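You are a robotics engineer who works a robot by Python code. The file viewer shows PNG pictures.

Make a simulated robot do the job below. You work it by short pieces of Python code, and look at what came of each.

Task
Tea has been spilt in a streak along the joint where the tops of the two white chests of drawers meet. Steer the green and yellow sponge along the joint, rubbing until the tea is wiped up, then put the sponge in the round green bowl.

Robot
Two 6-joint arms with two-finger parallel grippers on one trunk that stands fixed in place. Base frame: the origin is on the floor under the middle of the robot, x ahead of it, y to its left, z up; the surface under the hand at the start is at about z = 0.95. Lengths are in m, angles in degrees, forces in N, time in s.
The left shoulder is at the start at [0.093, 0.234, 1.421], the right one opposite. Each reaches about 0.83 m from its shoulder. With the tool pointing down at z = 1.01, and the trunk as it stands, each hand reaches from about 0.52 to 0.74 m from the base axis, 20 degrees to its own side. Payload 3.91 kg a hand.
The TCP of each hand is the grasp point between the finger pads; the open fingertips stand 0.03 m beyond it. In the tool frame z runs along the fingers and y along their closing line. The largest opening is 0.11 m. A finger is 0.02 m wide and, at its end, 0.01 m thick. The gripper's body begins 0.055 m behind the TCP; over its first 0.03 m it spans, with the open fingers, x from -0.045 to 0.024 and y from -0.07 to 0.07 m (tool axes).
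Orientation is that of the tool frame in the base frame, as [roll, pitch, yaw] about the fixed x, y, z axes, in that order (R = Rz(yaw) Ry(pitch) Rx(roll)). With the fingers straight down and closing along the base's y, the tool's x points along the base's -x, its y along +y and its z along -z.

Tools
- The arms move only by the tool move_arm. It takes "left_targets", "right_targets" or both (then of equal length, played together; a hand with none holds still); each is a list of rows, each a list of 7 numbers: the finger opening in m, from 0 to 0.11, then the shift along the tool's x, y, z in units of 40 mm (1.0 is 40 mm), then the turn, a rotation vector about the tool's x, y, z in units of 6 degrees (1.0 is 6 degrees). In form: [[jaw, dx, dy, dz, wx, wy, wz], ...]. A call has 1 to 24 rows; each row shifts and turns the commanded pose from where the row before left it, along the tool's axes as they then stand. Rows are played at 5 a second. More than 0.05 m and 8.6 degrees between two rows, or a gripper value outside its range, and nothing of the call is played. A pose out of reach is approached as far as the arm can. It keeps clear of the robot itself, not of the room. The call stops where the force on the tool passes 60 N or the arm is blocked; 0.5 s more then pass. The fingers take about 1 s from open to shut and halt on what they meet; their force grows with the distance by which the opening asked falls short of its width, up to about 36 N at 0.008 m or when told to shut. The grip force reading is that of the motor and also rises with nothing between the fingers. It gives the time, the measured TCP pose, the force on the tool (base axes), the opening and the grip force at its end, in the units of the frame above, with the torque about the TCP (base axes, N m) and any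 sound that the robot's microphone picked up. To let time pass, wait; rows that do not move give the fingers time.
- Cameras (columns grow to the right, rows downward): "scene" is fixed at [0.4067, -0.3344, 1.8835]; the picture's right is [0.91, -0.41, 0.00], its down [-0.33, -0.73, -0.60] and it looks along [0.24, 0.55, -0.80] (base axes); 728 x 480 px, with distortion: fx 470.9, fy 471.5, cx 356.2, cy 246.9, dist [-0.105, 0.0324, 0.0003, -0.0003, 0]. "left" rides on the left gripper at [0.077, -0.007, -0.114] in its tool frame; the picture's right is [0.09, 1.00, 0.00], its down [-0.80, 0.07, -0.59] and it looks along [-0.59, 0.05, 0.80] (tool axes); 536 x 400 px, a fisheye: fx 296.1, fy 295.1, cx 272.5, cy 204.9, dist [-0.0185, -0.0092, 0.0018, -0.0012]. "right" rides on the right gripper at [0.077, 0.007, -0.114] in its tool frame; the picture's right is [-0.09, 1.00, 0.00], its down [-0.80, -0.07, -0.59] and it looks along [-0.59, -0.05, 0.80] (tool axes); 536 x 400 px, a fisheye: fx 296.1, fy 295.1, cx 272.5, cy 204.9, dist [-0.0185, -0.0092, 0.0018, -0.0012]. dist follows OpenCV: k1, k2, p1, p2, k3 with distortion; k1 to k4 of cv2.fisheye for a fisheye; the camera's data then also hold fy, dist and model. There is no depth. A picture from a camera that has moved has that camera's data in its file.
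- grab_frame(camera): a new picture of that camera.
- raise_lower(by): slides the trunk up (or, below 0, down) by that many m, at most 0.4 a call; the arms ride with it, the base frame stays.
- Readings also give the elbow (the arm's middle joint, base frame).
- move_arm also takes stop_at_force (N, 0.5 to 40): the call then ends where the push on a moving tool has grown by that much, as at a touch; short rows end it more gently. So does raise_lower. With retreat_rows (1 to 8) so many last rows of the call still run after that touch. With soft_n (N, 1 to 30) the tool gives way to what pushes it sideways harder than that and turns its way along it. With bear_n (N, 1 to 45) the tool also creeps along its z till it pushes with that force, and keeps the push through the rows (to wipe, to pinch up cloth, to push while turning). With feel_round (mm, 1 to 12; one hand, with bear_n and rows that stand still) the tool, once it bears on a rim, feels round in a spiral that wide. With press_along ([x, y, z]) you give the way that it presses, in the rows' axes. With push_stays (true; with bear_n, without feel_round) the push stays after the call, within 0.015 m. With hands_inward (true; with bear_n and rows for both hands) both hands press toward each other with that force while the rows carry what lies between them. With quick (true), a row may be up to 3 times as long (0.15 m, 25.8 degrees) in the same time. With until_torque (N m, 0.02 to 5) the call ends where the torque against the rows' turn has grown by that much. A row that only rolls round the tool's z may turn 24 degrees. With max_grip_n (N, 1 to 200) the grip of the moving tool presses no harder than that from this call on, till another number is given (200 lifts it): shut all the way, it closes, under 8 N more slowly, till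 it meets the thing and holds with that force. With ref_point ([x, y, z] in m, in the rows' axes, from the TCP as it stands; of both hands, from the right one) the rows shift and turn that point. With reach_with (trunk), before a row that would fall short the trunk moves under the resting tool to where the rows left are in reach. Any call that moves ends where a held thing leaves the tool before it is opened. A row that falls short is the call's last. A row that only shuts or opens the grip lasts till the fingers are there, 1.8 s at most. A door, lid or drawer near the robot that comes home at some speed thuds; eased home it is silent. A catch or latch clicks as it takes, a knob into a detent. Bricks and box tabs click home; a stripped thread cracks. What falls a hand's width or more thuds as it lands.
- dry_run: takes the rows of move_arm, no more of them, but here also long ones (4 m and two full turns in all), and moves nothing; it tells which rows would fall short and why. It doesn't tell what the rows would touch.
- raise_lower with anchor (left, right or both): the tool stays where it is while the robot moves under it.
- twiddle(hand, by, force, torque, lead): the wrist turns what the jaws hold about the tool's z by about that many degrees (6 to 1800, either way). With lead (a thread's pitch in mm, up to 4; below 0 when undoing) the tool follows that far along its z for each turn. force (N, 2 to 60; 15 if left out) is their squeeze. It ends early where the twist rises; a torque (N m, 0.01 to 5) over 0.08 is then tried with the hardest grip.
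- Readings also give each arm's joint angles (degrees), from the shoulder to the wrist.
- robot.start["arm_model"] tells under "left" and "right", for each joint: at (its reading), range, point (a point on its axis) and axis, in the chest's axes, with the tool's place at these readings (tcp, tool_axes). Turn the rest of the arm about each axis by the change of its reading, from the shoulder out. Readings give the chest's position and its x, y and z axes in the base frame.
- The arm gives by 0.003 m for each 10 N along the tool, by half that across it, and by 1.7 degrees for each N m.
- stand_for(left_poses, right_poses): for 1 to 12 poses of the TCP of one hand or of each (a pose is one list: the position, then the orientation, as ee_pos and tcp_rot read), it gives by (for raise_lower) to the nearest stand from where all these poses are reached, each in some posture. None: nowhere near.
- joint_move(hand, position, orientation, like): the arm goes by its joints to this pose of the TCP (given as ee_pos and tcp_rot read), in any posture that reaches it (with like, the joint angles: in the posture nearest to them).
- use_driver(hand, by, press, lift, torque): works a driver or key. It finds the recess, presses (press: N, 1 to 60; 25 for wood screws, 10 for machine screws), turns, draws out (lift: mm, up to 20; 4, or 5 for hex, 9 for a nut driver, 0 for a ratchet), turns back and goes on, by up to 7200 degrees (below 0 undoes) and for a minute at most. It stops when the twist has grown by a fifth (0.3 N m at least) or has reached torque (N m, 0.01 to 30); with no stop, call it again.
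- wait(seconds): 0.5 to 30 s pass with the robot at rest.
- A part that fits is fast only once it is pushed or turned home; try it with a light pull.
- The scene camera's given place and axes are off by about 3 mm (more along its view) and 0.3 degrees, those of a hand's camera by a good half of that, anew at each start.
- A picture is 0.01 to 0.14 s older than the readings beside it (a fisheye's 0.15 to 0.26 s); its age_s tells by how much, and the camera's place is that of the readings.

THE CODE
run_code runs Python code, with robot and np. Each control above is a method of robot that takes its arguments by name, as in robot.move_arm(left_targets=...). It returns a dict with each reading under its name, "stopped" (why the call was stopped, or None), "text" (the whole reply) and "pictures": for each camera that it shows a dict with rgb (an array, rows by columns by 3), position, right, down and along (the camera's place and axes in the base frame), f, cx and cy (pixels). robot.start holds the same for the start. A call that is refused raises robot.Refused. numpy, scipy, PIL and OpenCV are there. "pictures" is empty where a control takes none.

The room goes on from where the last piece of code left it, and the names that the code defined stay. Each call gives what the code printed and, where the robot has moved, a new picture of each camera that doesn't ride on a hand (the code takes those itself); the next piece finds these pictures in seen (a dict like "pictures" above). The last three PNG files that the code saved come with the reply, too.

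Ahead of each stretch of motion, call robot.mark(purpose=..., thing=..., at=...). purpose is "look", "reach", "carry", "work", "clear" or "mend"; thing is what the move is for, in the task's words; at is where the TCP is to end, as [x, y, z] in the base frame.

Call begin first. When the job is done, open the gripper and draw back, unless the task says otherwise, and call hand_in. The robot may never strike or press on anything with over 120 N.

Request:
begin()

```text
The code runs in /workdir/runs/start0.
time_s: 0.0
left_ee_pos: [0.6405, 0.233, 1.1156]
left_tcp_rot: [-180.0, -0.1, 179.9]
left_force: [-0.5, 0.1, 0.1]
left_torque: [-0.01, 0.0, 0.02]
left_grip_width: 0.1099
left_finger_force: 0.0
left_joint angles: [47.9, 11.1, 0.0, 68.4, 13.4, -115.0, 8.1]
left_elbow: [0.3667, 0.2702, 1.2045]
right_ee_pos: [0.6412, -0.2346, 1.1156]
right_tcp_rot: [180.0, -0.1, -180.0]
right_force: [0.3, 0.7, 0.7]
right_torque: [0.02, -0.02, 0.0]
right_grip_width: 0.1102
right_finger_force: 0.1
right_joint angles: [48.0, 11.2, 0.0, 68.5, 13.5, -115.1, 8.2]
right_elbow: [0.3677, -0.2693, 1.2024]
trunk travel left (down, up): [-0.91, 0.03]
chest position: [0.0089, -0.0005, 1.4156]
chest axes: [[1.0, 0.0, -0.0054], [0.0, 1.0, 0.0], [0.0054, 0.0, 1.0]]
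at 0 s; pictures: scene
```

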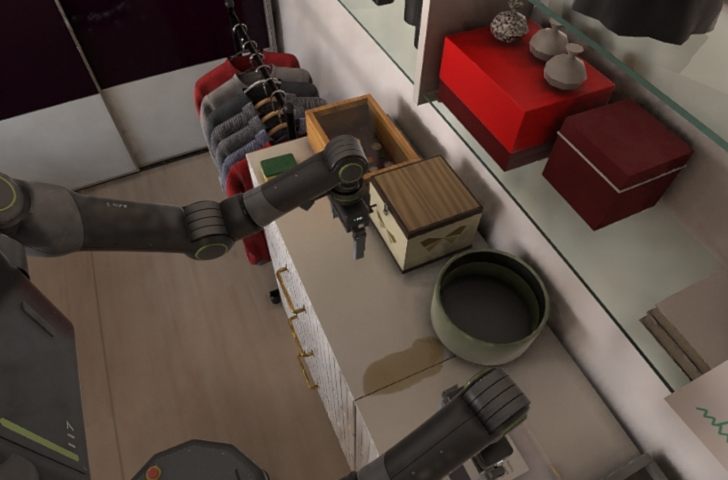

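```python
from PIL import Image
import cv2
print(robot.start.keys())
print(robot.start['arm_model'])
P={}
for c in ['scene','left','right']:
    r=robot.grab_frame(camera=c)
    p=r['pictures'][c]; P[c]=p
    print(c,{k:v for k,v in p.items() if k!='rgb'})
    im=Image.fromarray(p['rgb']); im=im.resize((im.width*2,im.height*2),Image.LANCZOS); im.save(f'{c}.png')
```

```text
dict_keys(['stopped', 'text', 'time_s', 'left_ee_pos', 'left_tcp_rot', 'left_force', 'left_torque', 'left_grip_width', 'left_finger_force', 'left_joint angles', 'left_elbow', 'right_ee_pos', 'right_tcp_rot', 'right_force', 'right_torque', 'right_grip_width', 'right_finger_force', 'right_joint angles', 'right_elbow', 'trunk travel left (down, up)', 'chest position', 'chest axes', 'pictures', 'arm_model'])
{'left': {'at': [47.93, 11.13, 0.0, 68.41, 13.39, -114.96, 8.14], 'range': [[-66.0, 170.0], [-23.0, 147.0], [0.0, 0.0], [2.0, 144.0], [-164.0, 164.0], [-115.0, 115.0], [-172.0, 172.0]], 'point': [[0.0724, 0.165, 0.0006], [0.0852, 0.2336, 0.0062], [0.1634, 0.2453, -0.0629], [0.3592, 0.2689, -0.2096], [0.451, 0.2603, -0.1873], [0.6272, 0.2347, -0.1025], [0.6277, 0.2347, -0.1574]], 'axis': [[0.0013, -0.9689, -0.2474], [0.6661, -0.1837, 0.7229], [0.0, 0.0, 0.0], [-0.0403, -0.9766, -0.2111], [-0.8934, 0.1298, -0.4301], [-0.1428, -0.9897, -0.002], [-0.0092, -0.0007, 1.0]], 'slides': [False, False, False, False, False, False, False], 'tcp': [0.629, 0.2348, -0.2924], 'tool_axes': [[-1.0, 0.0012, -0.0092], [0.0012, 1.0, 0.0007], [0.0092, 0.0007, -1.0]]}, 'right': {'at': [48.01, 11.17, 0.0, 68.49, 13.45, -115.1, 8.21], 'range': [[-66.0, 170.0], [-23.0, 147.0], [0.0, 0.0], [2.0, 144.0], [-164.0, 164.0], [-115.0, 115.0], [-172.0, 172.0]], 'point': [[0.0724, -0.165, 0.0006], [0.0852, -0.2336, 0.0062], [0.1635, -0.2454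, -0.0628], [0.3595, -0.2691, -0.2092], [0.4513, -0.2605, -0.1866], [0.6273, -0.2348, -0.1013], [0.6278, -0.2349, -0.1563]], 'axis': [[-0.0013, -0.9689, 0.2474], [-0.6651, -0.1839, -0.7238], [0.0, 0.0, 0.0], [0.0397, -0.9766, 0.2116], [0.8922, 0.13, 0.4326], [0.1433, -0.9897, 0.0019], [0.0095, -0.0005, -1.0]], 'slides': [False, False, False, False, False, False, False], 'tcp': [0.6291, -0.2349, -0.2913], 'tool_axes': [[-1.0, -0.0005, -0.0095], [-0.0005, 1.0, -0.0005], [0.0095, -0.0005, -1.0]]}}
scene {'position': array([ 0.4067, -0.3344,  1.8835]), 'right': array([ 0.9127, -0.4086,  0.    ]), 'down': array([-0.3276, -0.7317, -0.5978]), 'along': array([ 0.2443,  0.5456, -0.8016]), 'f': 470.9, 'cx': 356.2, 'cy': 246.9, 'fy': 471.5, 'dist': array([-0.105 ,  0.0324,  0.0003, -0.0003,  0.    ]), 'model': 'radial', 'age_s': 0.023}
left {'position': array([0.5638, 0.2277, 1.2304]), 'right': array([-8.620e-02,  9.962e-01,  9.000e-04]), 'down': array([0.8018, 0.0688, 0.5936]), 'along': array([ 0.5913,  0.0519, -0.8048]), 'f': 296.1, 'cx': 272.5, 'cy': 204.9, 'fy': 295.1, 'dist': array([-0.0185, -0.0092,  0.0018, -0.0012]), 'model': 'fisheye', 'age_s': 0.22}
right {'position': array([ 0.564, -0.228,  1.232]), 'right': array([ 0.0894,  0.996 , -0.0017]), 'down': array([ 0.802 , -0.071 ,  0.5932]), 'along': array([ 0.5907, -0.0544, -0.805 ]), 'f': 296.1, 'cx': 272.5, 'cy': 204.9, 'fy': 295.1, 'dist': array([-0.0185, -0.0092,  0.0018, -0.0012]), 'model': 'fisheye', 'age_s': 0.251}
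at 0 s; pictures: scene.png, left.png, right.png
```

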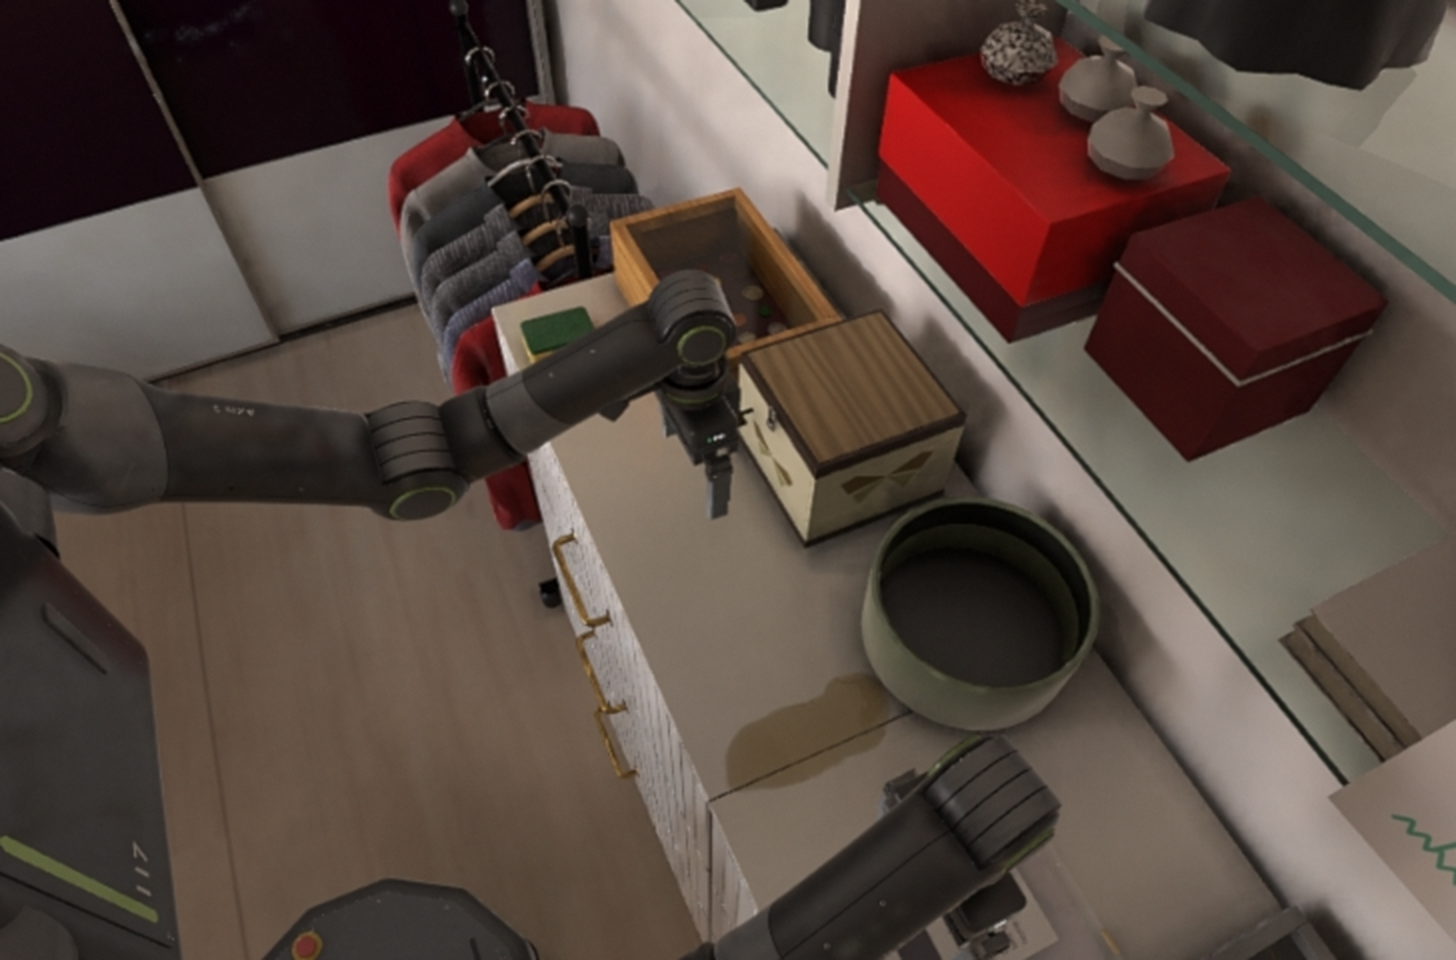

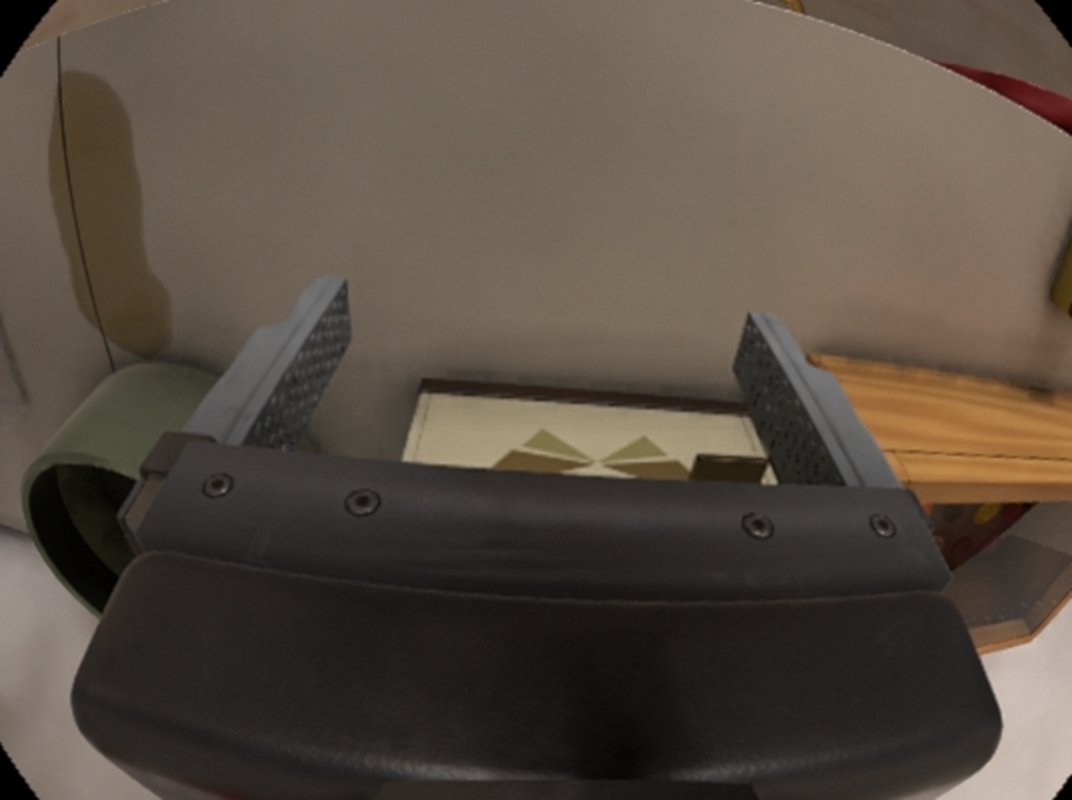

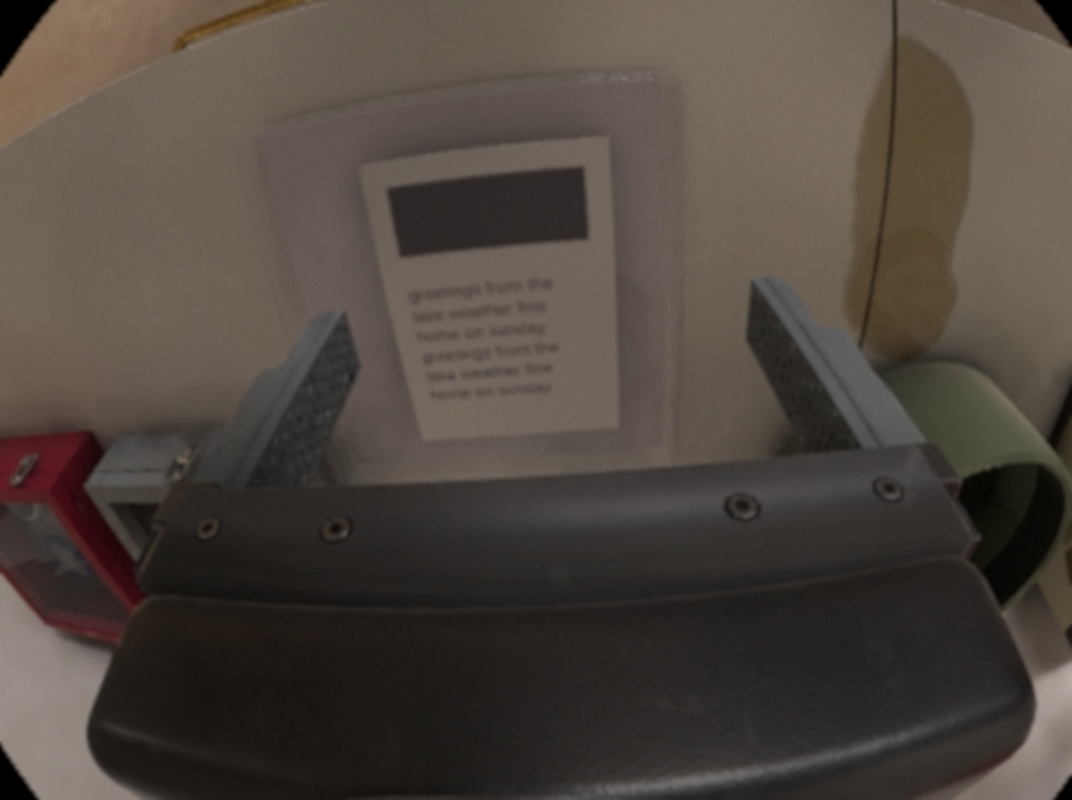

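```python
from scipy.spatial.transform import Rotation as Rot
def Kof(p): return np.array([[p['f'],0,p['cx']],[0,p.get('fy',p['f']),p['cy']],[0,0,1.]])
def Rof(p): return np.array([p['right'],p['down'],p['along']]).T
def ray(p,u,v):
    pt=np.array([[[u,v]]],float)
    if p['model']=='fisheye': n=cv2.fisheye.undistortPoints(pt,Kof(p),np.array(p['dist'],float))
    else: n=cv2.undistortPoints(pt,Kof(p),np.array(p['dist'],float))
    d=Rof(p)@np.array([n[0,0,0],n[0,0,1],1]); return d/np.linalg.norm(d)
def onz(p,u,v,z):
    d=ray(p,u,v); return p['position']+d*(z-p['position'][2])/d[2]
def proj(p,X):
    X=np.asarray(X,float).reshape(-1,3); c=(X-p['position'])@Rof(p)
    if p['model']=='fisheye':
        r=np.hypot(c[:,0],c[:,1]); th=np.arctan2(r,c[:,2]); k=p['dist']
        td=th*(1+k[0]*th**2+k[1]*th**4+k[2]*th**6+k[3]*th**8)
        uv=np.stack([p['f']*td*c[:,0]/r+p['cx'],p['fy']*td*c[:,1]/r+p['cy']],1)
        uv[th>1.45]=-1000
        return uv
    else:
        x=c[:,0]/c[:,2];y=c[:,1]/c[:,2];k1,k2,p1,p2,k3=p['dist'];r2=x*x+y*y
        s=1+k1*r2+k2*r2**2+k3*r2**3
        return np.stack([p['f']*(x*s+2*p1*x*y+p2*(r2+2*x*x))+p['cx'],p['fy']*(y*s+p1*(r2+2*y*y)+2*p2*x*y)+p['cy']],1)
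def tri(obs):
    A=np.zeros((3,3));b=np.zeros(3)
    for p,u,v in obs:
        d=ray(p,u,v);M=np.eye(3)-np.outer(d,d);A+=M;b+=M@p['position']
    X=np.linalg.solve(A,b)
    return X,[np.round(proj(p,X)[0]-[u,v],1) for p,u,v in obs]
def top(p,z,x0,x1,y0,y1,s=2000,grid=0.05):
    # picture up=+x, left=+y
    xs=np.arange(x1,x0,-1/s);ys=np.arange(y1,y0,-1/s)
    X,Y=np.meshgrid(xs,ys,indexing='ij')
    uv=proj(p,np.stack([X.ravel(),Y.ravel(),np.full(X.size,z)],1)).astype(np.float32)
    im=cv2.remap(p['rgb'],uv[:,0].reshape(X.shape),uv[:,1].reshape(X.shape),cv2.INTER_CUBIC)
    if grid:
        ov=im.copy()
        for x in np.arange(np.ceil(x0/grid)*grid,x1,grid):
            r=int(round((x1-x)*s));cv2.line(ov,(0,r),(im.shape[1],r),(0,255,255),1);cv2.putText(ov,f'{x:.2f}',(2,r-2),0,0.45,(255,255,0),1)
        for y in np.arange(np.ceil(y0/grid)*grid,y1,grid):
            c=int(round((y1-y)*s));cv2.line(ov,(c,0),(c,im.shape[0]),(0,255,255),1);cv2.putText(ov,f'{y:.2f}',(c+2,12),0,0.45,(255,255,0),1)
        im=cv2.addWeighted(im,0.6,ov,0.4,0)
    return im
def crop(p,u0,v0,u1,v1,k,name):
    Image.fromarray(p['rgb'][v0:v1,u0:u1]).resize(((u1-u0)*k,(v1-v0)*k),Image.BICUBIC).save(name)
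Image.fromarray(np.hstack([top(P[c],0.95,0.45,0.95,-0.15,0.15,1600) for c in P])).save('a.png')
crop(P['scene'],235,125,335,205,10,'b.png')
crop(P['scene'],345,235,565,415,5,'c.png')
```

```text
at 0 s; pictures: a.png, b.png, c.png
```

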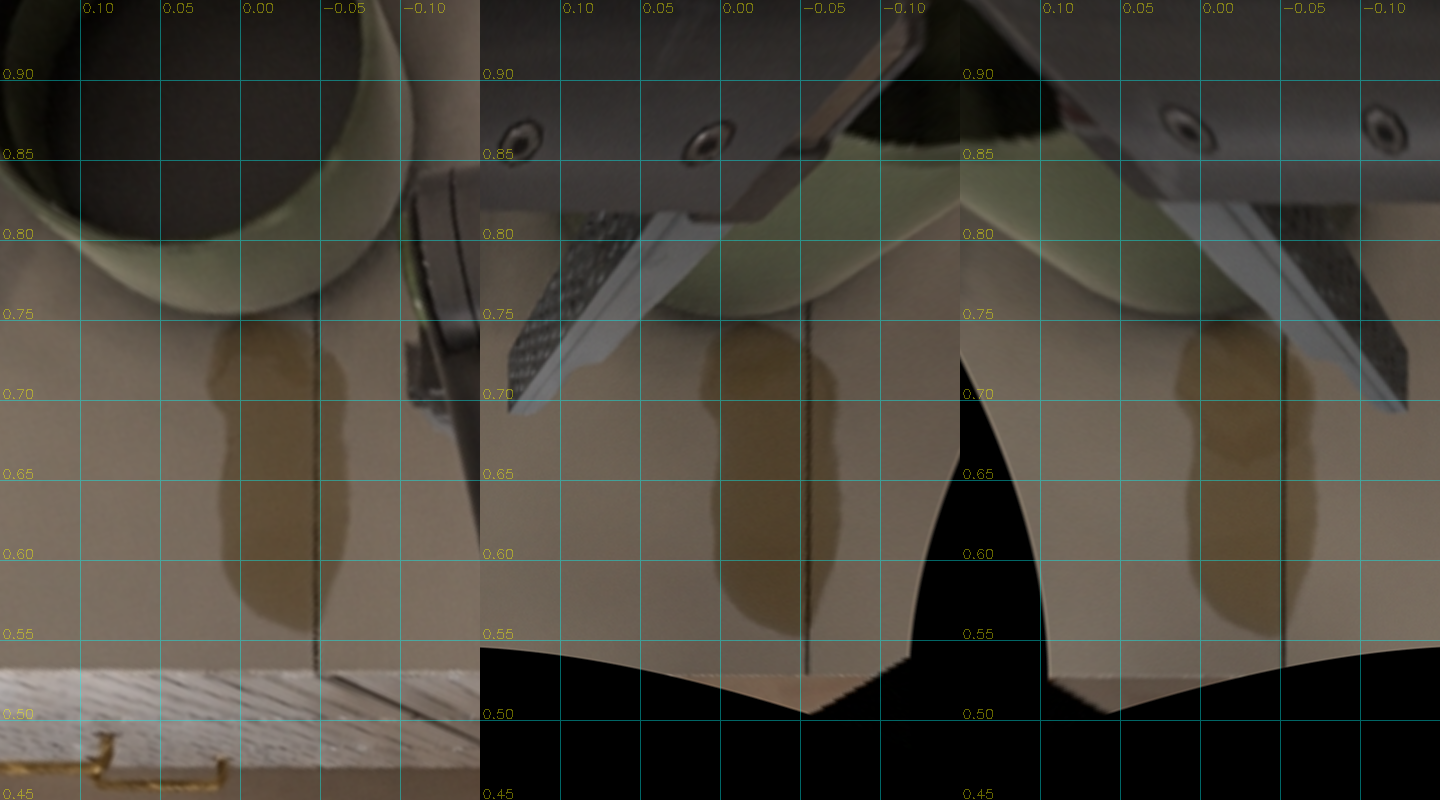

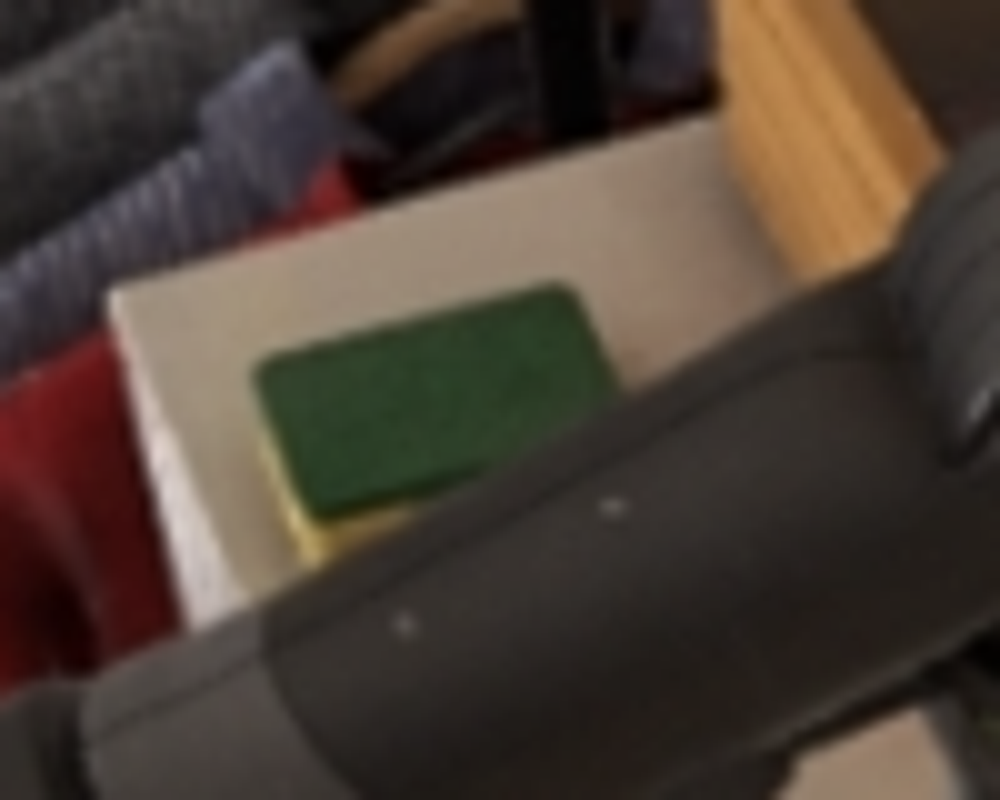

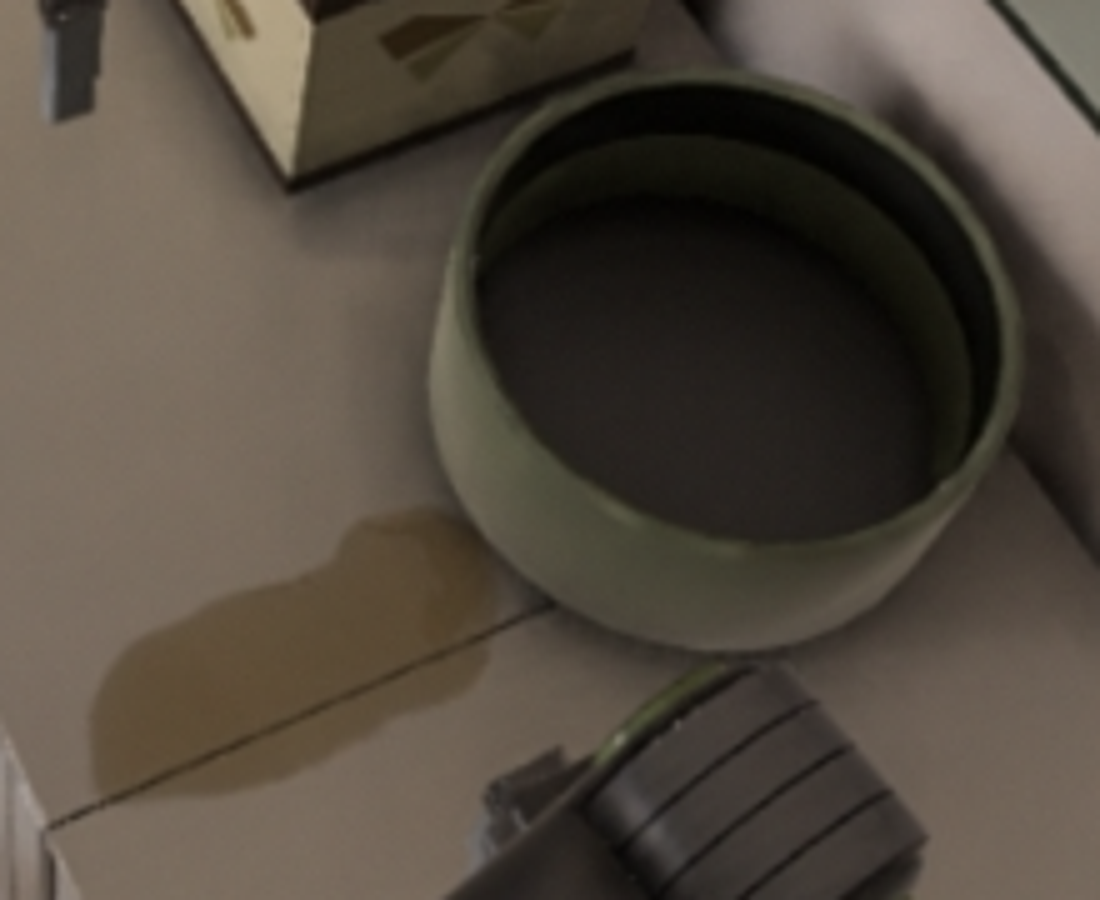

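```python
S=P['scene']
def c2(u,v,u0,v0,k): return (u0+(u+.5)/k-.5, v0+(v+.5)/k-.5)
for z in (0.98,0.99):
    print(z,[np.round(onz(S,*c2(u,v,235,125,10),z),3) for u,v in [(250,362),(568,278),(315,505),(620,390)]])
print('corner',onz(S,*c2(108,292,235,125,10),0.951))
rim=[(455,260),(470,200),(520,130),(600,85),(690,70),(780,82),(870,125),(950,195),(1005,280),(1020,350),(1005,425),(960,495),(880,545),(790,558),(700,552),(620,522),(540,460),(490,390),(462,320)]
from scipy.optimize import least_squares
def circ(Q):
    f=lambda a:np.hypot(Q[:,0]-a[0],Q[:,1]-a[1])-a[2]
    r=least_squares(f,[Q[:,0].mean(),Q[:,1].mean(),.1]);return np.round(r.x,4),np.round(np.std(r.fun),4)
for z in (1.02,1.04,1.05,1.06,1.08):
    print(z,circ(np.array([onz(S,*c2(u,v,345,235,5),z) for u,v in rim])))
bot=[(432,410),(450,480),(500,555),(560,603),(640,638),(730,652),(810,638),(870,605)]
for z in (0.951,0.96,0.97): print('bot',z,circ(np.array([onz(S,*c2(u,v,345,235,5),z) for u,v in bot])))
crop(P['left'],0,150,130,330,6,'a.png');crop(P['right'],406,150,536,330,6,'b.png')
Image.fromarray(top(S,0.951,0.45,1.1,-0.2,0.85,1200)).save('c.png')
```

```text
0.98 [array([0.558, 0.665, 0.98 ]), array([0.651, 0.661, 0.98 ]), array([0.558, 0.603, 0.98 ]), array([0.649, 0.611, 0.98 ])]
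0.99 [array([0.556, 0.654, 0.99 ]), array([0.648, 0.65 , 0.99 ]), array([0.556, 0.593, 0.99 ]), array([0.646, 0.601, 0.99 ])]
corner [0.53342225 0.74353679 0.951     ]
1.02 (array([0.8837, 0.0182, 0.1213]), np.float64(0.0011))
1.04 (array([0.8726, 0.01  , 0.1184]), np.float64(0.001))
1.05 (array([0.8671, 0.006 , 0.117 ]), np.float64(0.001))
1.06 (array([0.8616, 0.0019, 0.1156]), np.float64(0.001))
1.08 (array([ 0.8505, -0.0063,  0.1128]), np.float64(0.001))
bot 0.951 (array([0.8694, 0.0075, 0.1157]), np.float64(0.0003))
bot 0.96 (array([0.865 , 0.0042, 0.1145]), np.float64(0.0003))
bot 0.97 (array([8.600e-01, 5.000e-04, 1.133e-01]), np.float64(0.0003))
at 0 s; pictures: a.png, b.png, c.png
```

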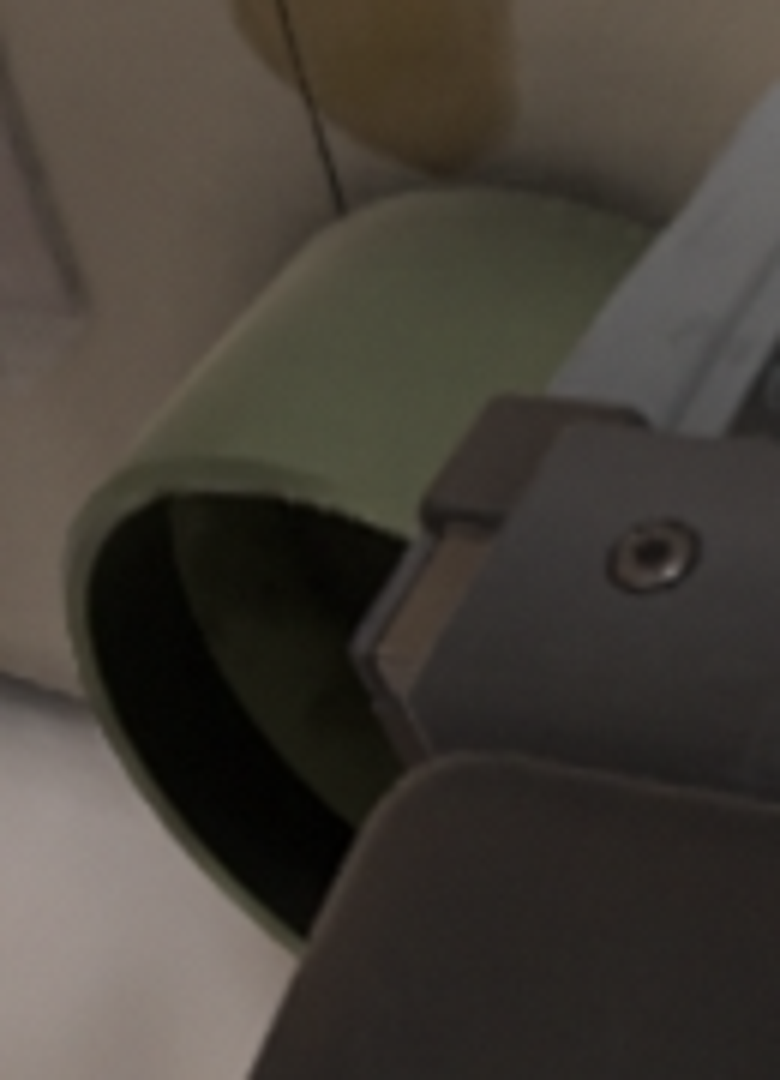

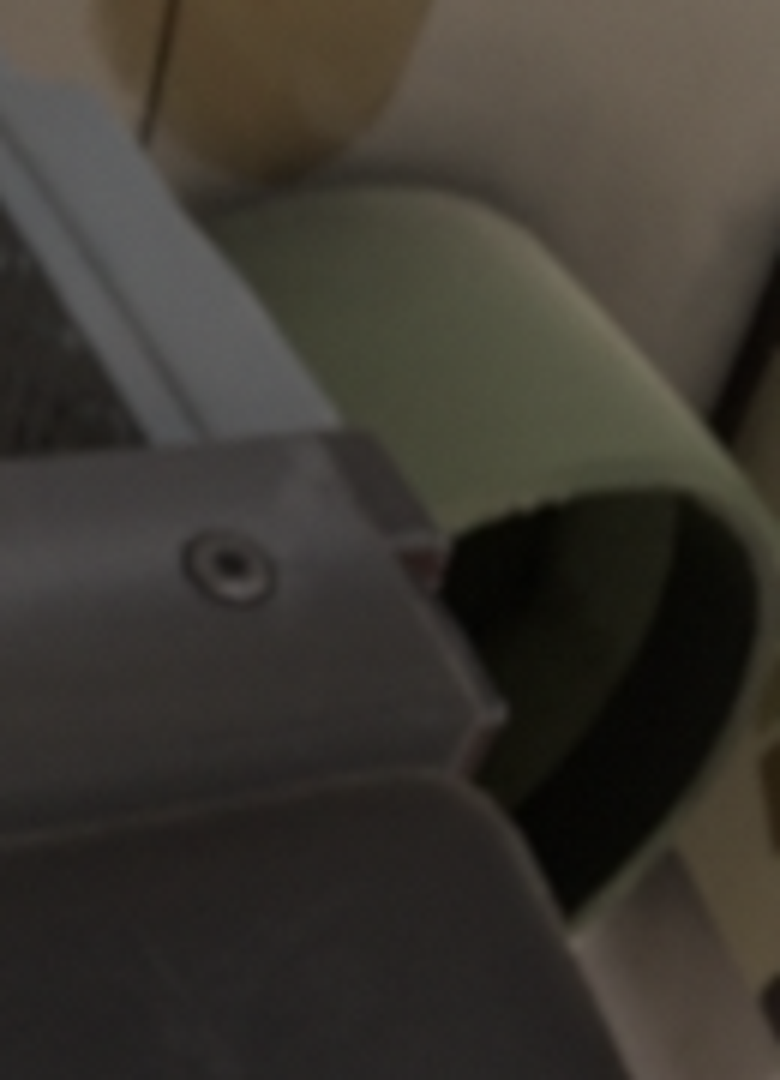

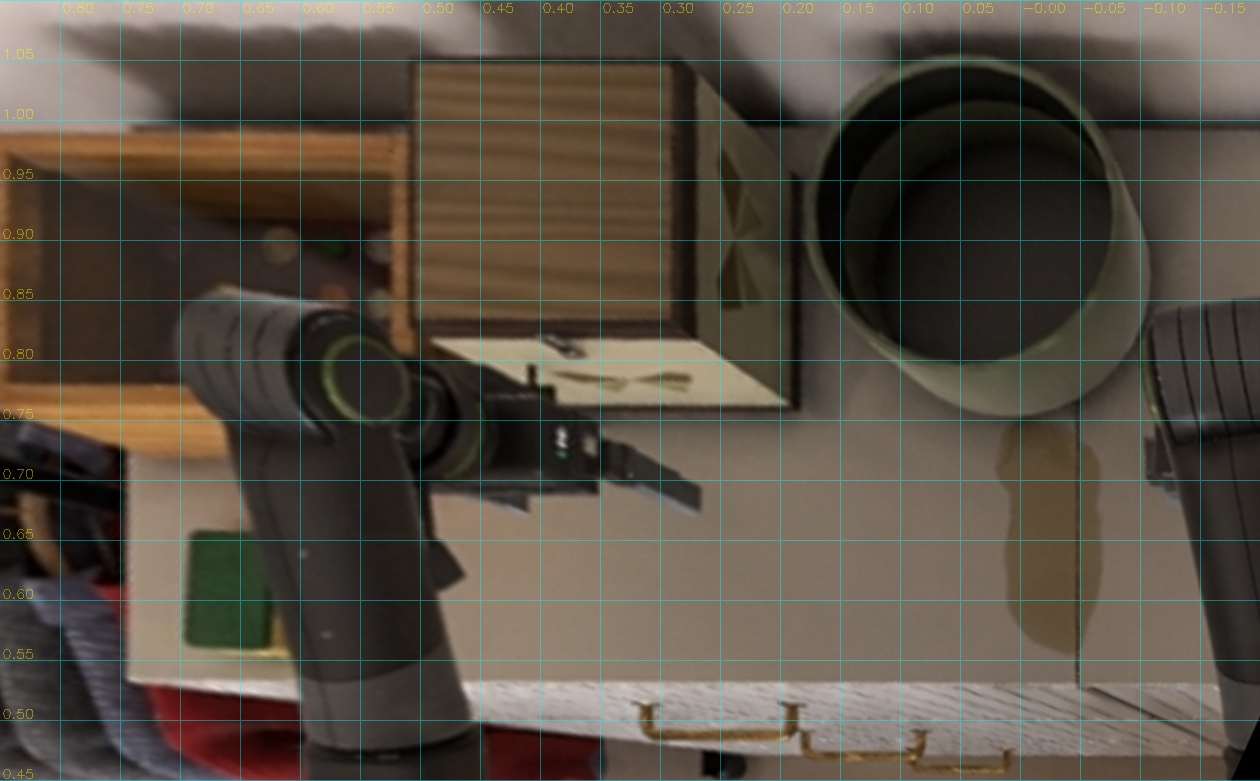

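```python
def Rrpy(r): return Rot.from_euler('xyz',r,degrees=True).as_matrix()
def rpy(R): return Rot.from_matrix(R).as_euler('xyz',degrees=True)
R0=np.diag([-1.,1,-1])
def Rt(tilt,yaw=0,roll=0): return Rot.from_euler('z',yaw,degrees=True).as_matrix()@Rot.from_euler('x',roll,degrees=True).as_matrix()@Rot.from_euler('y',-tilt,degrees=True).as_matrix()@R0
print(Rt(40))
st=robot.start
RL=Rrpy(st['left_tcp_rot']);pL=np.array(st['left_ee_pos'])
L=P['left'];c=RL.T@(L['position']-pL);print(c)
for n,(u,v) in dict(e1=(185,445),e2=(905,490),em=(540,472),b1=(150,555),b2=(945,595),bm=(540,597),s1=(72,700),s2=(1000,725),m1=(385,785),m2=(755,785),tip1=(345,281),tip1b=(351,340),tip2=(750,314),tip2b=(733,370),car=(145,470)).items():
    d=RL.T@ray(L,u/2,v/2)
    print(n,[np.round(c+d*(x-c[0])/d[0],3) for x in (0.01,0.018,0.024,0.032)])
for tilt in (30,35,40,45):
    for r in (0.73,0.745,0.76,0.775):
        a=np.radians(-16.7);p=[0.093+r*np.cos(a),0.234+r*np.sin(a),1.025]
        try:
            o=robot.stand_for(left_poses=[p+list(rpy(Rt(tilt,-16.7)))]);print(tilt,r,o['text'][:150])
        except robot.Refused as e: print(e)
crop(S,280,125,400,275,7,'a.png');crop(S,420,350,560,480,7,'b.png')
```

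```text
[[-0.76604444  0.          0.64278761]
 [ 0.          1.          0.        ]
 [-0.64278761  0.         -0.76604444]]
[ 0.07689088 -0.00543386 -0.11466597]
e1 [array([ 0.01 , -0.066, -0.043]), array([ 0.018, -0.059, -0.051]), array([ 0.024, -0.053, -0.058]), array([ 0.032, -0.046, -0.066])]
e2 [array([ 0.01 ,  0.073, -0.043]), array([ 0.018,  0.064, -0.051]), array([ 0.024,  0.057, -0.058]), array([ 0.032,  0.047, -0.066])]
em [array([ 0.01 , -0.   , -0.042]), array([ 0.018, -0.001, -0.05 ]), array([ 0.024, -0.001, -0.057]), array([ 0.032, -0.002, -0.066])]
b1 [array([ 0.01 , -0.06 , -0.069]), array([ 0.018, -0.054, -0.074]), array([ 0.024, -0.049, -0.078]), array([ 0.032, -0.042, -0.084])]
b2 [array([ 0.01 ,  0.069, -0.069]), array([ 0.018,  0.06 , -0.075]), array([ 0.024,  0.054, -0.079]), array([ 0.032,  0.045, -0.084])]
bm [array([ 0.01 , -0.   , -0.067]), array([ 0.018, -0.001, -0.073]), array([ 0.024, -0.001, -0.077]), array([ 0.032, -0.002, -0.083])]
s1 [array([ 0.01 , -0.062, -0.096]), array([ 0.018, -0.056, -0.098]), array([ 0.024, -0.051, -0.1  ]), array([ 0.032, -0.044, -0.102])]
s2 [array([ 0.01 ,  0.069, -0.096]), array([ 0.018,  0.06 , -0.098]), array([ 0.024,  0.054, -0.1  ]), array([ 0.032,  0.045, -0.102])]
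m1 [array([ 0.01 , -0.017, -0.096]), array([ 0.018, -0.016, -0.098]), array([ 0.024, -0.015, -0.1  ]), array([ 0.032, -0.013, -0.102])]
m2 [array([ 0.01 ,  0.025, -0.096]), array([ 0.018,  0.022, -0.098]), array([ 0.024,  0.019, -0.1  ]), array([ 0.032,  0.015, -0.102])]
tip1 [array([ 0.01 , -0.054,  0.029]), array([ 0.018, -0.048,  0.012]), array([ 0.024, -0.044, -0.001]), array([ 0.032, -0.038, -0.018])]
tip1b [array([ 0.01 , -0.043, -0.003]), array([ 0.018, -0.039, -0.016]), array([ 0.024, -0.035, -0.026]), array([ 0.032, -0.031, -0.039])]
tip2 [array([0.01 , 0.059, 0.028]), array([0.018, 0.051, 0.011]), array([ 0.024,  0.045, -0.002]), array([ 0.032,  0.037, -0.019])]
tip2b [array([ 0.01 ,  0.044, -0.003]), array([ 0.018,  0.038, -0.017]), array([ 0.024,  0.034, -0.027]), array([ 0.032,  0.028, -0.04 ])]
car [array([ 0.01 , -0.071, -0.051]), array([ 0.018, -0.063, -0.058]), array([ 0.024, -0.058, -0.064]), array([ 0.032, -0.05 , -0.072])]
30 0.73 by: None
30 0.745 by: None
30 0.76 by: None
30 0.775 by: None
35 0.73 by: None
35 0.745 by: None
35 0.76 by: None
35 0.775 by: None
40 0.73 by: None
40 0.745 by: None
40 0.76 by: None
40 0.775 by: None
45 0.73 by: -0.2
45 0.745 by: None
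45 0.76 by: None
45 0.775 by: None
at 0 s; pictures: scene, a.png, b.png
```

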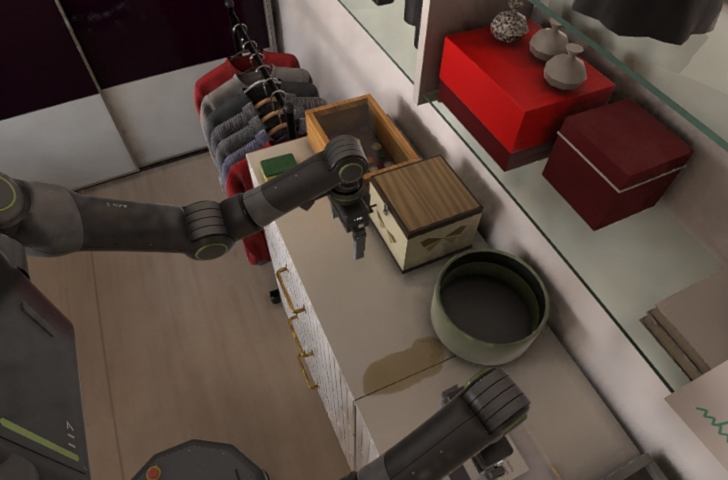

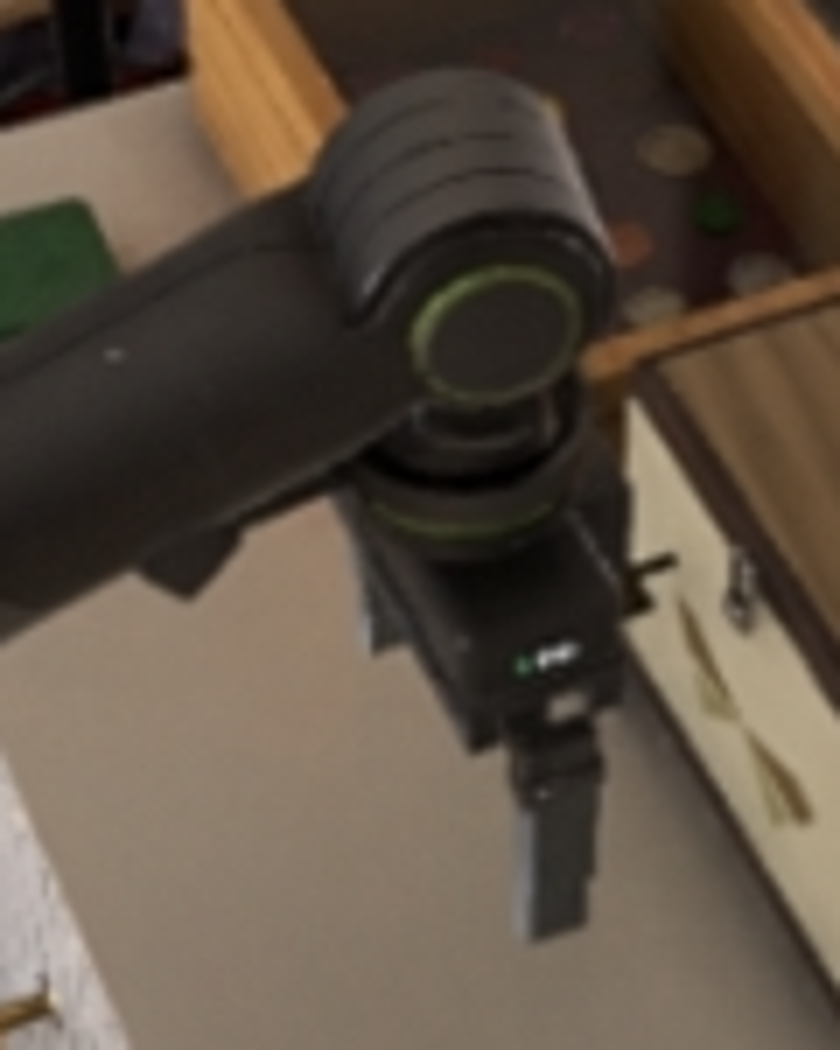

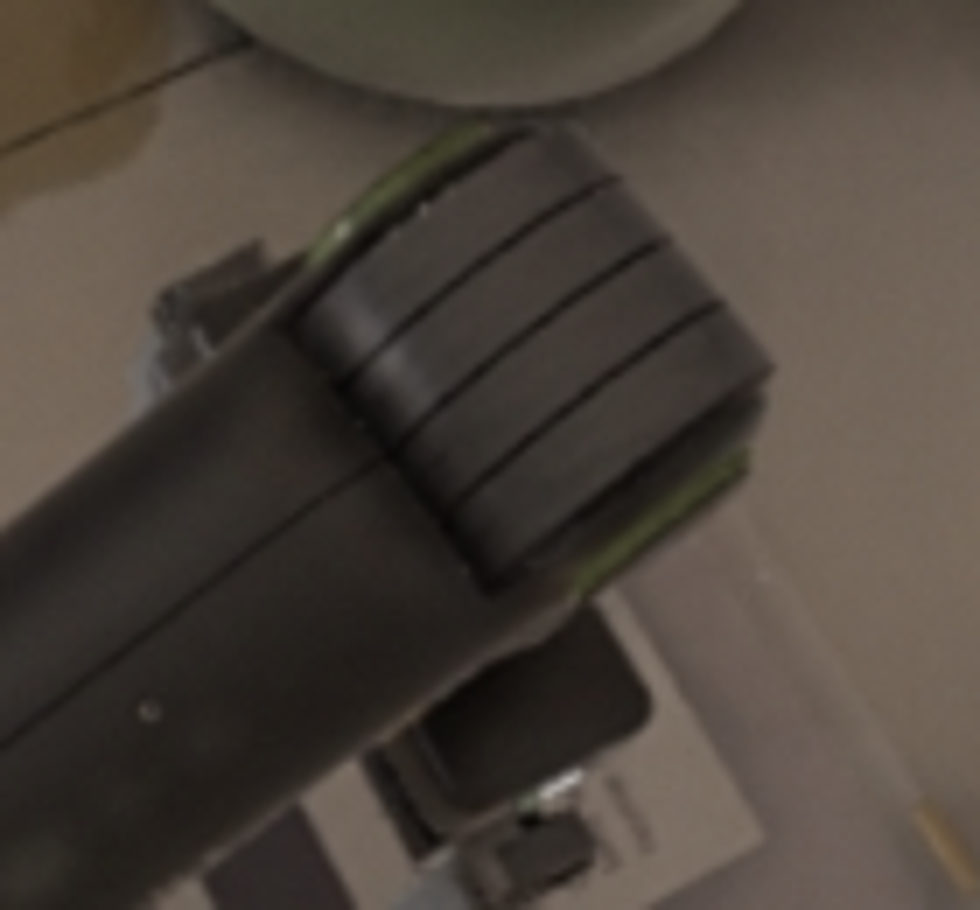

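```python
AM=st['arm_model']
CH=np.array(st['chest position']);CA=np.array(st['chest axes']).T
def fk(q,side='left',dz=0,full=False):
    m=AM[side];R=np.eye(3);t=np.zeros(3);pts=[]
    for i in range(7):
        a=np.array(m['axis'][i]);p=np.array(m['point'][i]);pts.append(R@p+t)
        if np.linalg.norm(a)<.5: continue
        Ri=Rot.from_rotvec(a/np.linalg.norm(a)*np.radians(q[i]-m['at'][i])).as_matrix()
        t=R@(p-Ri@p)+t;R=R@Ri
    o=CH+[0,0,dz]
    P_=CA@(R@np.array(m['tcp'])+t)+o;R_=CA@R@np.array(m['tool_axes']).T
    if full: return P_,R_,[CA@p+o for p in pts]
    return P_,R_
print(fk(st['left_joint angles'],full=True))
idx=[0,1,3,4,5,6]
def ik(p,R,side='left',dz=0,q0=None):
    m=AM[side];q0=np.array(m['at'] if q0 is None else q0,float);rg=np.array(m['range'])[idx]
    def f(x):
        q=np.zeros(7);q[idx]=x;P_,R_=fk(q,side,dz)
        return np.r_[(P_-p)*1000,Rot.from_matrix(R_@R.T).as_rotvec()*300]
    r=least_squares(f,np.clip(q0[idx],rg[:,0]+.1,rg[:,1]-.1),bounds=(rg[:,0],rg[:,1]))
    q=np.zeros(7);q[idx]=r.x;return np.round(q,1),round(float(np.linalg.norm(r.fun)),1)
for j2 in (-23,-15,-5):
  for j4 in (2,15,30,50):
    print(j2,j4,[np.round(fk([j1-j4/2,j2,0,j4,0,0,0],full=True)[2][5],3).tolist() for j1 in (60,70,80,90,100)])
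```

```text
(array([0.6359845 , 0.2340616 , 1.11942281]), array([[-1.00005257e+00,  2.18638957e-03,  2.31250263e-03],
       [ 2.18068143e-03,  9.99998532e-01,  2.98940624e-04],
       [-2.31268644e-03,  2.92948668e-04, -1.00005443e+00]]), [array([0.08130324, 0.1645    , 1.41580904]), array([0.0941274 , 0.23310166, 1.42133341]), array([0.17191517, 0.24475804, 1.35176008]), array([0.3668396 , 0.26825802, 1.20387684]), array([0.45877506, 0.25964618, 1.22561293]), array([0.63549244, 0.23403782, 1.3093335 ]), array([0.63561431, 0.2340158 , 1.25443056])])
-23 2 [[0.538, -0.081, 1.082], [0.577, -0.102, 1.163], [0.6, -0.124, 1.249], [0.608, -0.146, 1.337], [0.6, -0.169, 1.426]]
-23 15 [[0.542, -0.079, 1.087], [0.58, -0.1, 1.169], [0.602, -0.122, 1.255], [0.609, -0.145, 1.344], [0.6, -0.167, 1.433]]
-23 30 [[0.542, -0.067, 1.097], [0.578, -0.087, 1.178], [0.6, -0.109, 1.264], [0.606, -0.132, 1.353], [0.595, -0.154, 1.441]]
-23 50 [[0.531, -0.034, 1.115], [0.566, -0.054, 1.194], [0.586, -0.076, 1.278], [0.591, -0.098, 1.364], [0.581, -0.12, 1.45]]
-15 2 [[0.58, -0.003, 1.076], [0.622, -0.025, 1.164], [0.648, -0.049, 1.258], [0.657, -0.074, 1.355], [0.648, -0.098, 1.452]]
-15 15 [[0.58, -0.0, 1.077], [0.623, -0.023, 1.165], [0.649, -0.047, 1.259], [0.657, -0.071, 1.356], [0.649, -0.096, 1.453]]
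-15 30 [[0.575, 0.011, 1.083], [0.617, -0.012, 1.17], [0.642, -0.035, 1.263], [0.651, -0.06, 1.359], [0.642, -0.084, 1.455]]
-15 50 [[0.555, 0.037, 1.098], [0.596, 0.015, 1.181], [0.621, -0.007, 1.271], [0.63, -0.031, 1.363], [0.622, -0.055, 1.455]]
-5 2 [[0.619, 0.102, 1.078], [0.665, 0.078, 1.173], [0.693, 0.052, 1.275], [0.703, 0.025, 1.379], [0.694, -0.002, 1.484]]
-5 15 [[0.617, 0.105, 1.075], [0.663, 0.08, 1.17], [0.692, 0.055, 1.271], [0.703, 0.028, 1.375], [0.694, 0.001, 1.48]]
-5 30 [[0.606, 0.112, 1.077], [0.653, 0.089, 1.17], [0.682, 0.063, 1.269], [0.693, 0.037, 1.372], [0.686, 0.011, 1.475]]
-5 50 [[0.578, 0.13, 1.088], [0.624, 0.107, 1.176], [0.653, 0.083, 1.27], [0.666, 0.058, 1.368], [0.66, 0.033, 1.467]]
at 0 s; pictures: none, as the robot has not moved
```

```python
def rows_from(p0,R0_,wps):
    # wps: list of (p,R,jaw)
    rows=[];p=np.array(p0,float);R=R0_
    for p1,R1,j in wps:
        d=R.T@(np.array(p1)-p)/0.04;w=np.degrees(Rot.from_matrix(R.T@R1).as_rotvec())/6
        rows.append([float(j),*map(float,d),*map(float,w)]);p=np.array(p1,float);R=R1
    return rows
a=np.radians(-16.7);ur=np.array([np.cos(a),np.sin(a),0]);SH=np.array([0.093,0.234,0])
for dz in (0.1,0.2):
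  for tilt in (45,):
    for r in (0.73,0.745,0.76,0.775,0.80):
        p=SH+r*ur+[0,0,1.03+dz];R=Rt(tilt,-16.7)
        o=robot.dry_run(left_targets=rows_from(pL,RL,[(p,R,0.11)]))
        print(dz,tilt,r,ik(p,R),o['text'][:420])
```

```text
0.1 45 0.73 (array([ 58.9,  -6.2,   0. ,  41.3,   2.2, -52.5,   1.5]), 0.0) every row is in reach
0.1 45 0.745 (array([ 64. ,  -5.7,   0. ,  31.1,   3.6, -47.1,   2. ]), 0.0) every row is in reach
0.1 45 0.76 (array([ 75.6,  -5. ,   0. ,   7.1,   8.4, -34. ,   0.9]), 0.2) every row is in reach
0.1 45 0.775 (array([ 75.8,  -5. ,   0. ,   7.1,   8.4, -33.3,   0.9]), 14.0) left hand would fall short: row 1 (row 1: the arm is stretched; short by 0.021 m and 3.0 degrees; the last pose is in reach with the trunk moved by -0.1 m; with reach_with the robot looks for a place from which the rows are in reach)
0.1 45 0.8 (array([ 76. ,  -5. ,   0. ,   7.1,   8.4, -32.3,   1. ]), 37.2) left hand would fall short: row 1 (row 1: the arm is stretched; short by 0.065 m and 10.0 degrees; no clear posture reaches the last pose from here; with reach_with the robot looks for a place from which the rows are in reach)
0.2 45 0.73 (array([ 63.9,  -4.8,   0. ,  51.4,   3.8, -67.2,   2.7]), 0.0) every row is in reach
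0.2 45 0.745 (array([ 67.5,  -4.3,   0. ,  43.8,   4.8, -63.1,   3. ]), 0.0) every row is in reach
0.2 45 0.76 (array([ 72.1,  -3.8,   0. ,  34.2,   6.2, -57.8,   3. ]), 0.0) every row is in reach
0.2 45 0.775 (array([ 79.4,  -3.3,   0. ,  18.6,   8.9, -49.2,   2.3]), 0.0) every row is in reach
0.2 45 0.8 (array([ 84.7,  -3.2,   0. ,   7.1,  11.3, -41.3,   1. ]), 20.1) left hand would fall short: row 1 (row 1: joint 3 at its end (1 is at the shoulder); short by 0.037 m and 5.0 degrees; no clear posture reaches the last pose from here; with reach_with the robot looks for a place from which the rows are in reach)
at 0 s; pictures: scene
```

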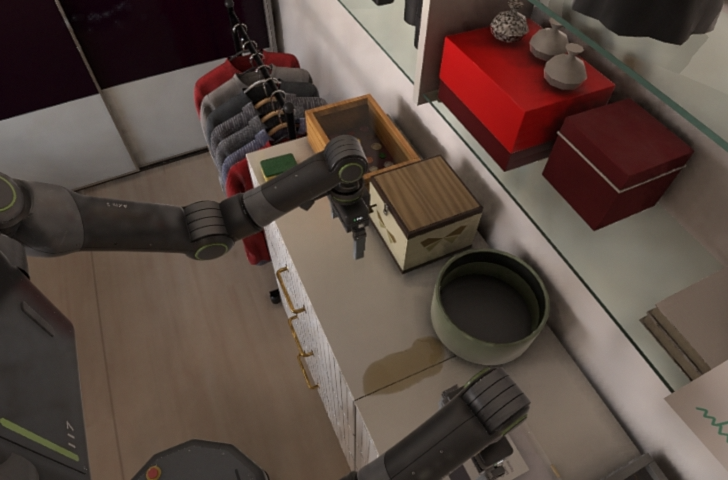

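```python
g=(np.clip((S['rgb'][245:375,425:555]/255.)**0.55*1.25,0,1)*255).astype(np.uint8)
Image.fromarray(g).resize((1040,1040),Image.BICUBIC).save('a.png')
flo=[(490,262),(540,222),(600,202),(680,198),(760,218),(840,272),(900,350),(928,420),(932,470)]
band=[(500,215),(560,162),(640,137),(720,137),(800,163),(880,220),(940,295),(970,375)]
inn=[(478,250),(495,190),(550,125),(640,92),(720,88),(800,108),(880,152),(950,220),(995,300),(1000,380),(970,450),(900,515),(800,542),(700,535),(600,485),(520,410),(485,330)]
for n,pts,zs in (('floor',flo,(0.955,0.965,0.975,0.985)),('band',band,(1.0,1.01,1.02)),('inn',inn,(1.04,1.047))):
    for z in zs: print(n,z,circ(np.array([onz(S,*c2(u,v,345,235,5),z) for u,v in pts])))
Image.fromarray(np.hstack([top(P[c],0.951,0.5,1.0,-0.45,-0.05,1400) for c in ('scene','right')])).save('b.png')
print(tri([(S,1058/2,938/2),(P['right'],422/2,440/2)]))
```

```text
floor 0.955 (array([0.8673, 0.0088, 0.1104]), np.float64(0.0012))
floor 0.965 (array([0.8623, 0.0051, 0.1092]), np.float64(0.0012))
floor 0.975 (array([0.8573, 0.0014, 0.108 ]), np.float64(0.0012))
floor 0.985 (array([ 0.8524, -0.0023,  0.1068]), np.float64(0.0012))
band 1.0 (array([0.8727, 0.0114, 0.1101]), np.float64(0.0013))
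band 1.01 (array([0.8674, 0.0075, 0.1089]), np.float64(0.0013))
band 1.02 (array([0.8621, 0.0036, 0.1076]), np.float64(0.0012))
inn 1.04 (array([0.8722, 0.0094, 0.1103]), np.float64(0.0013))
inn 1.047 (array([0.8684, 0.0065, 0.1094]), np.float64(0.0013))
(array([ 0.75645189, -0.30951377,  0.99229335]), [array([-0.3,  1.5]), array([1.9, 1.7])])
at 0 s; pictures: a.png, b.png
```

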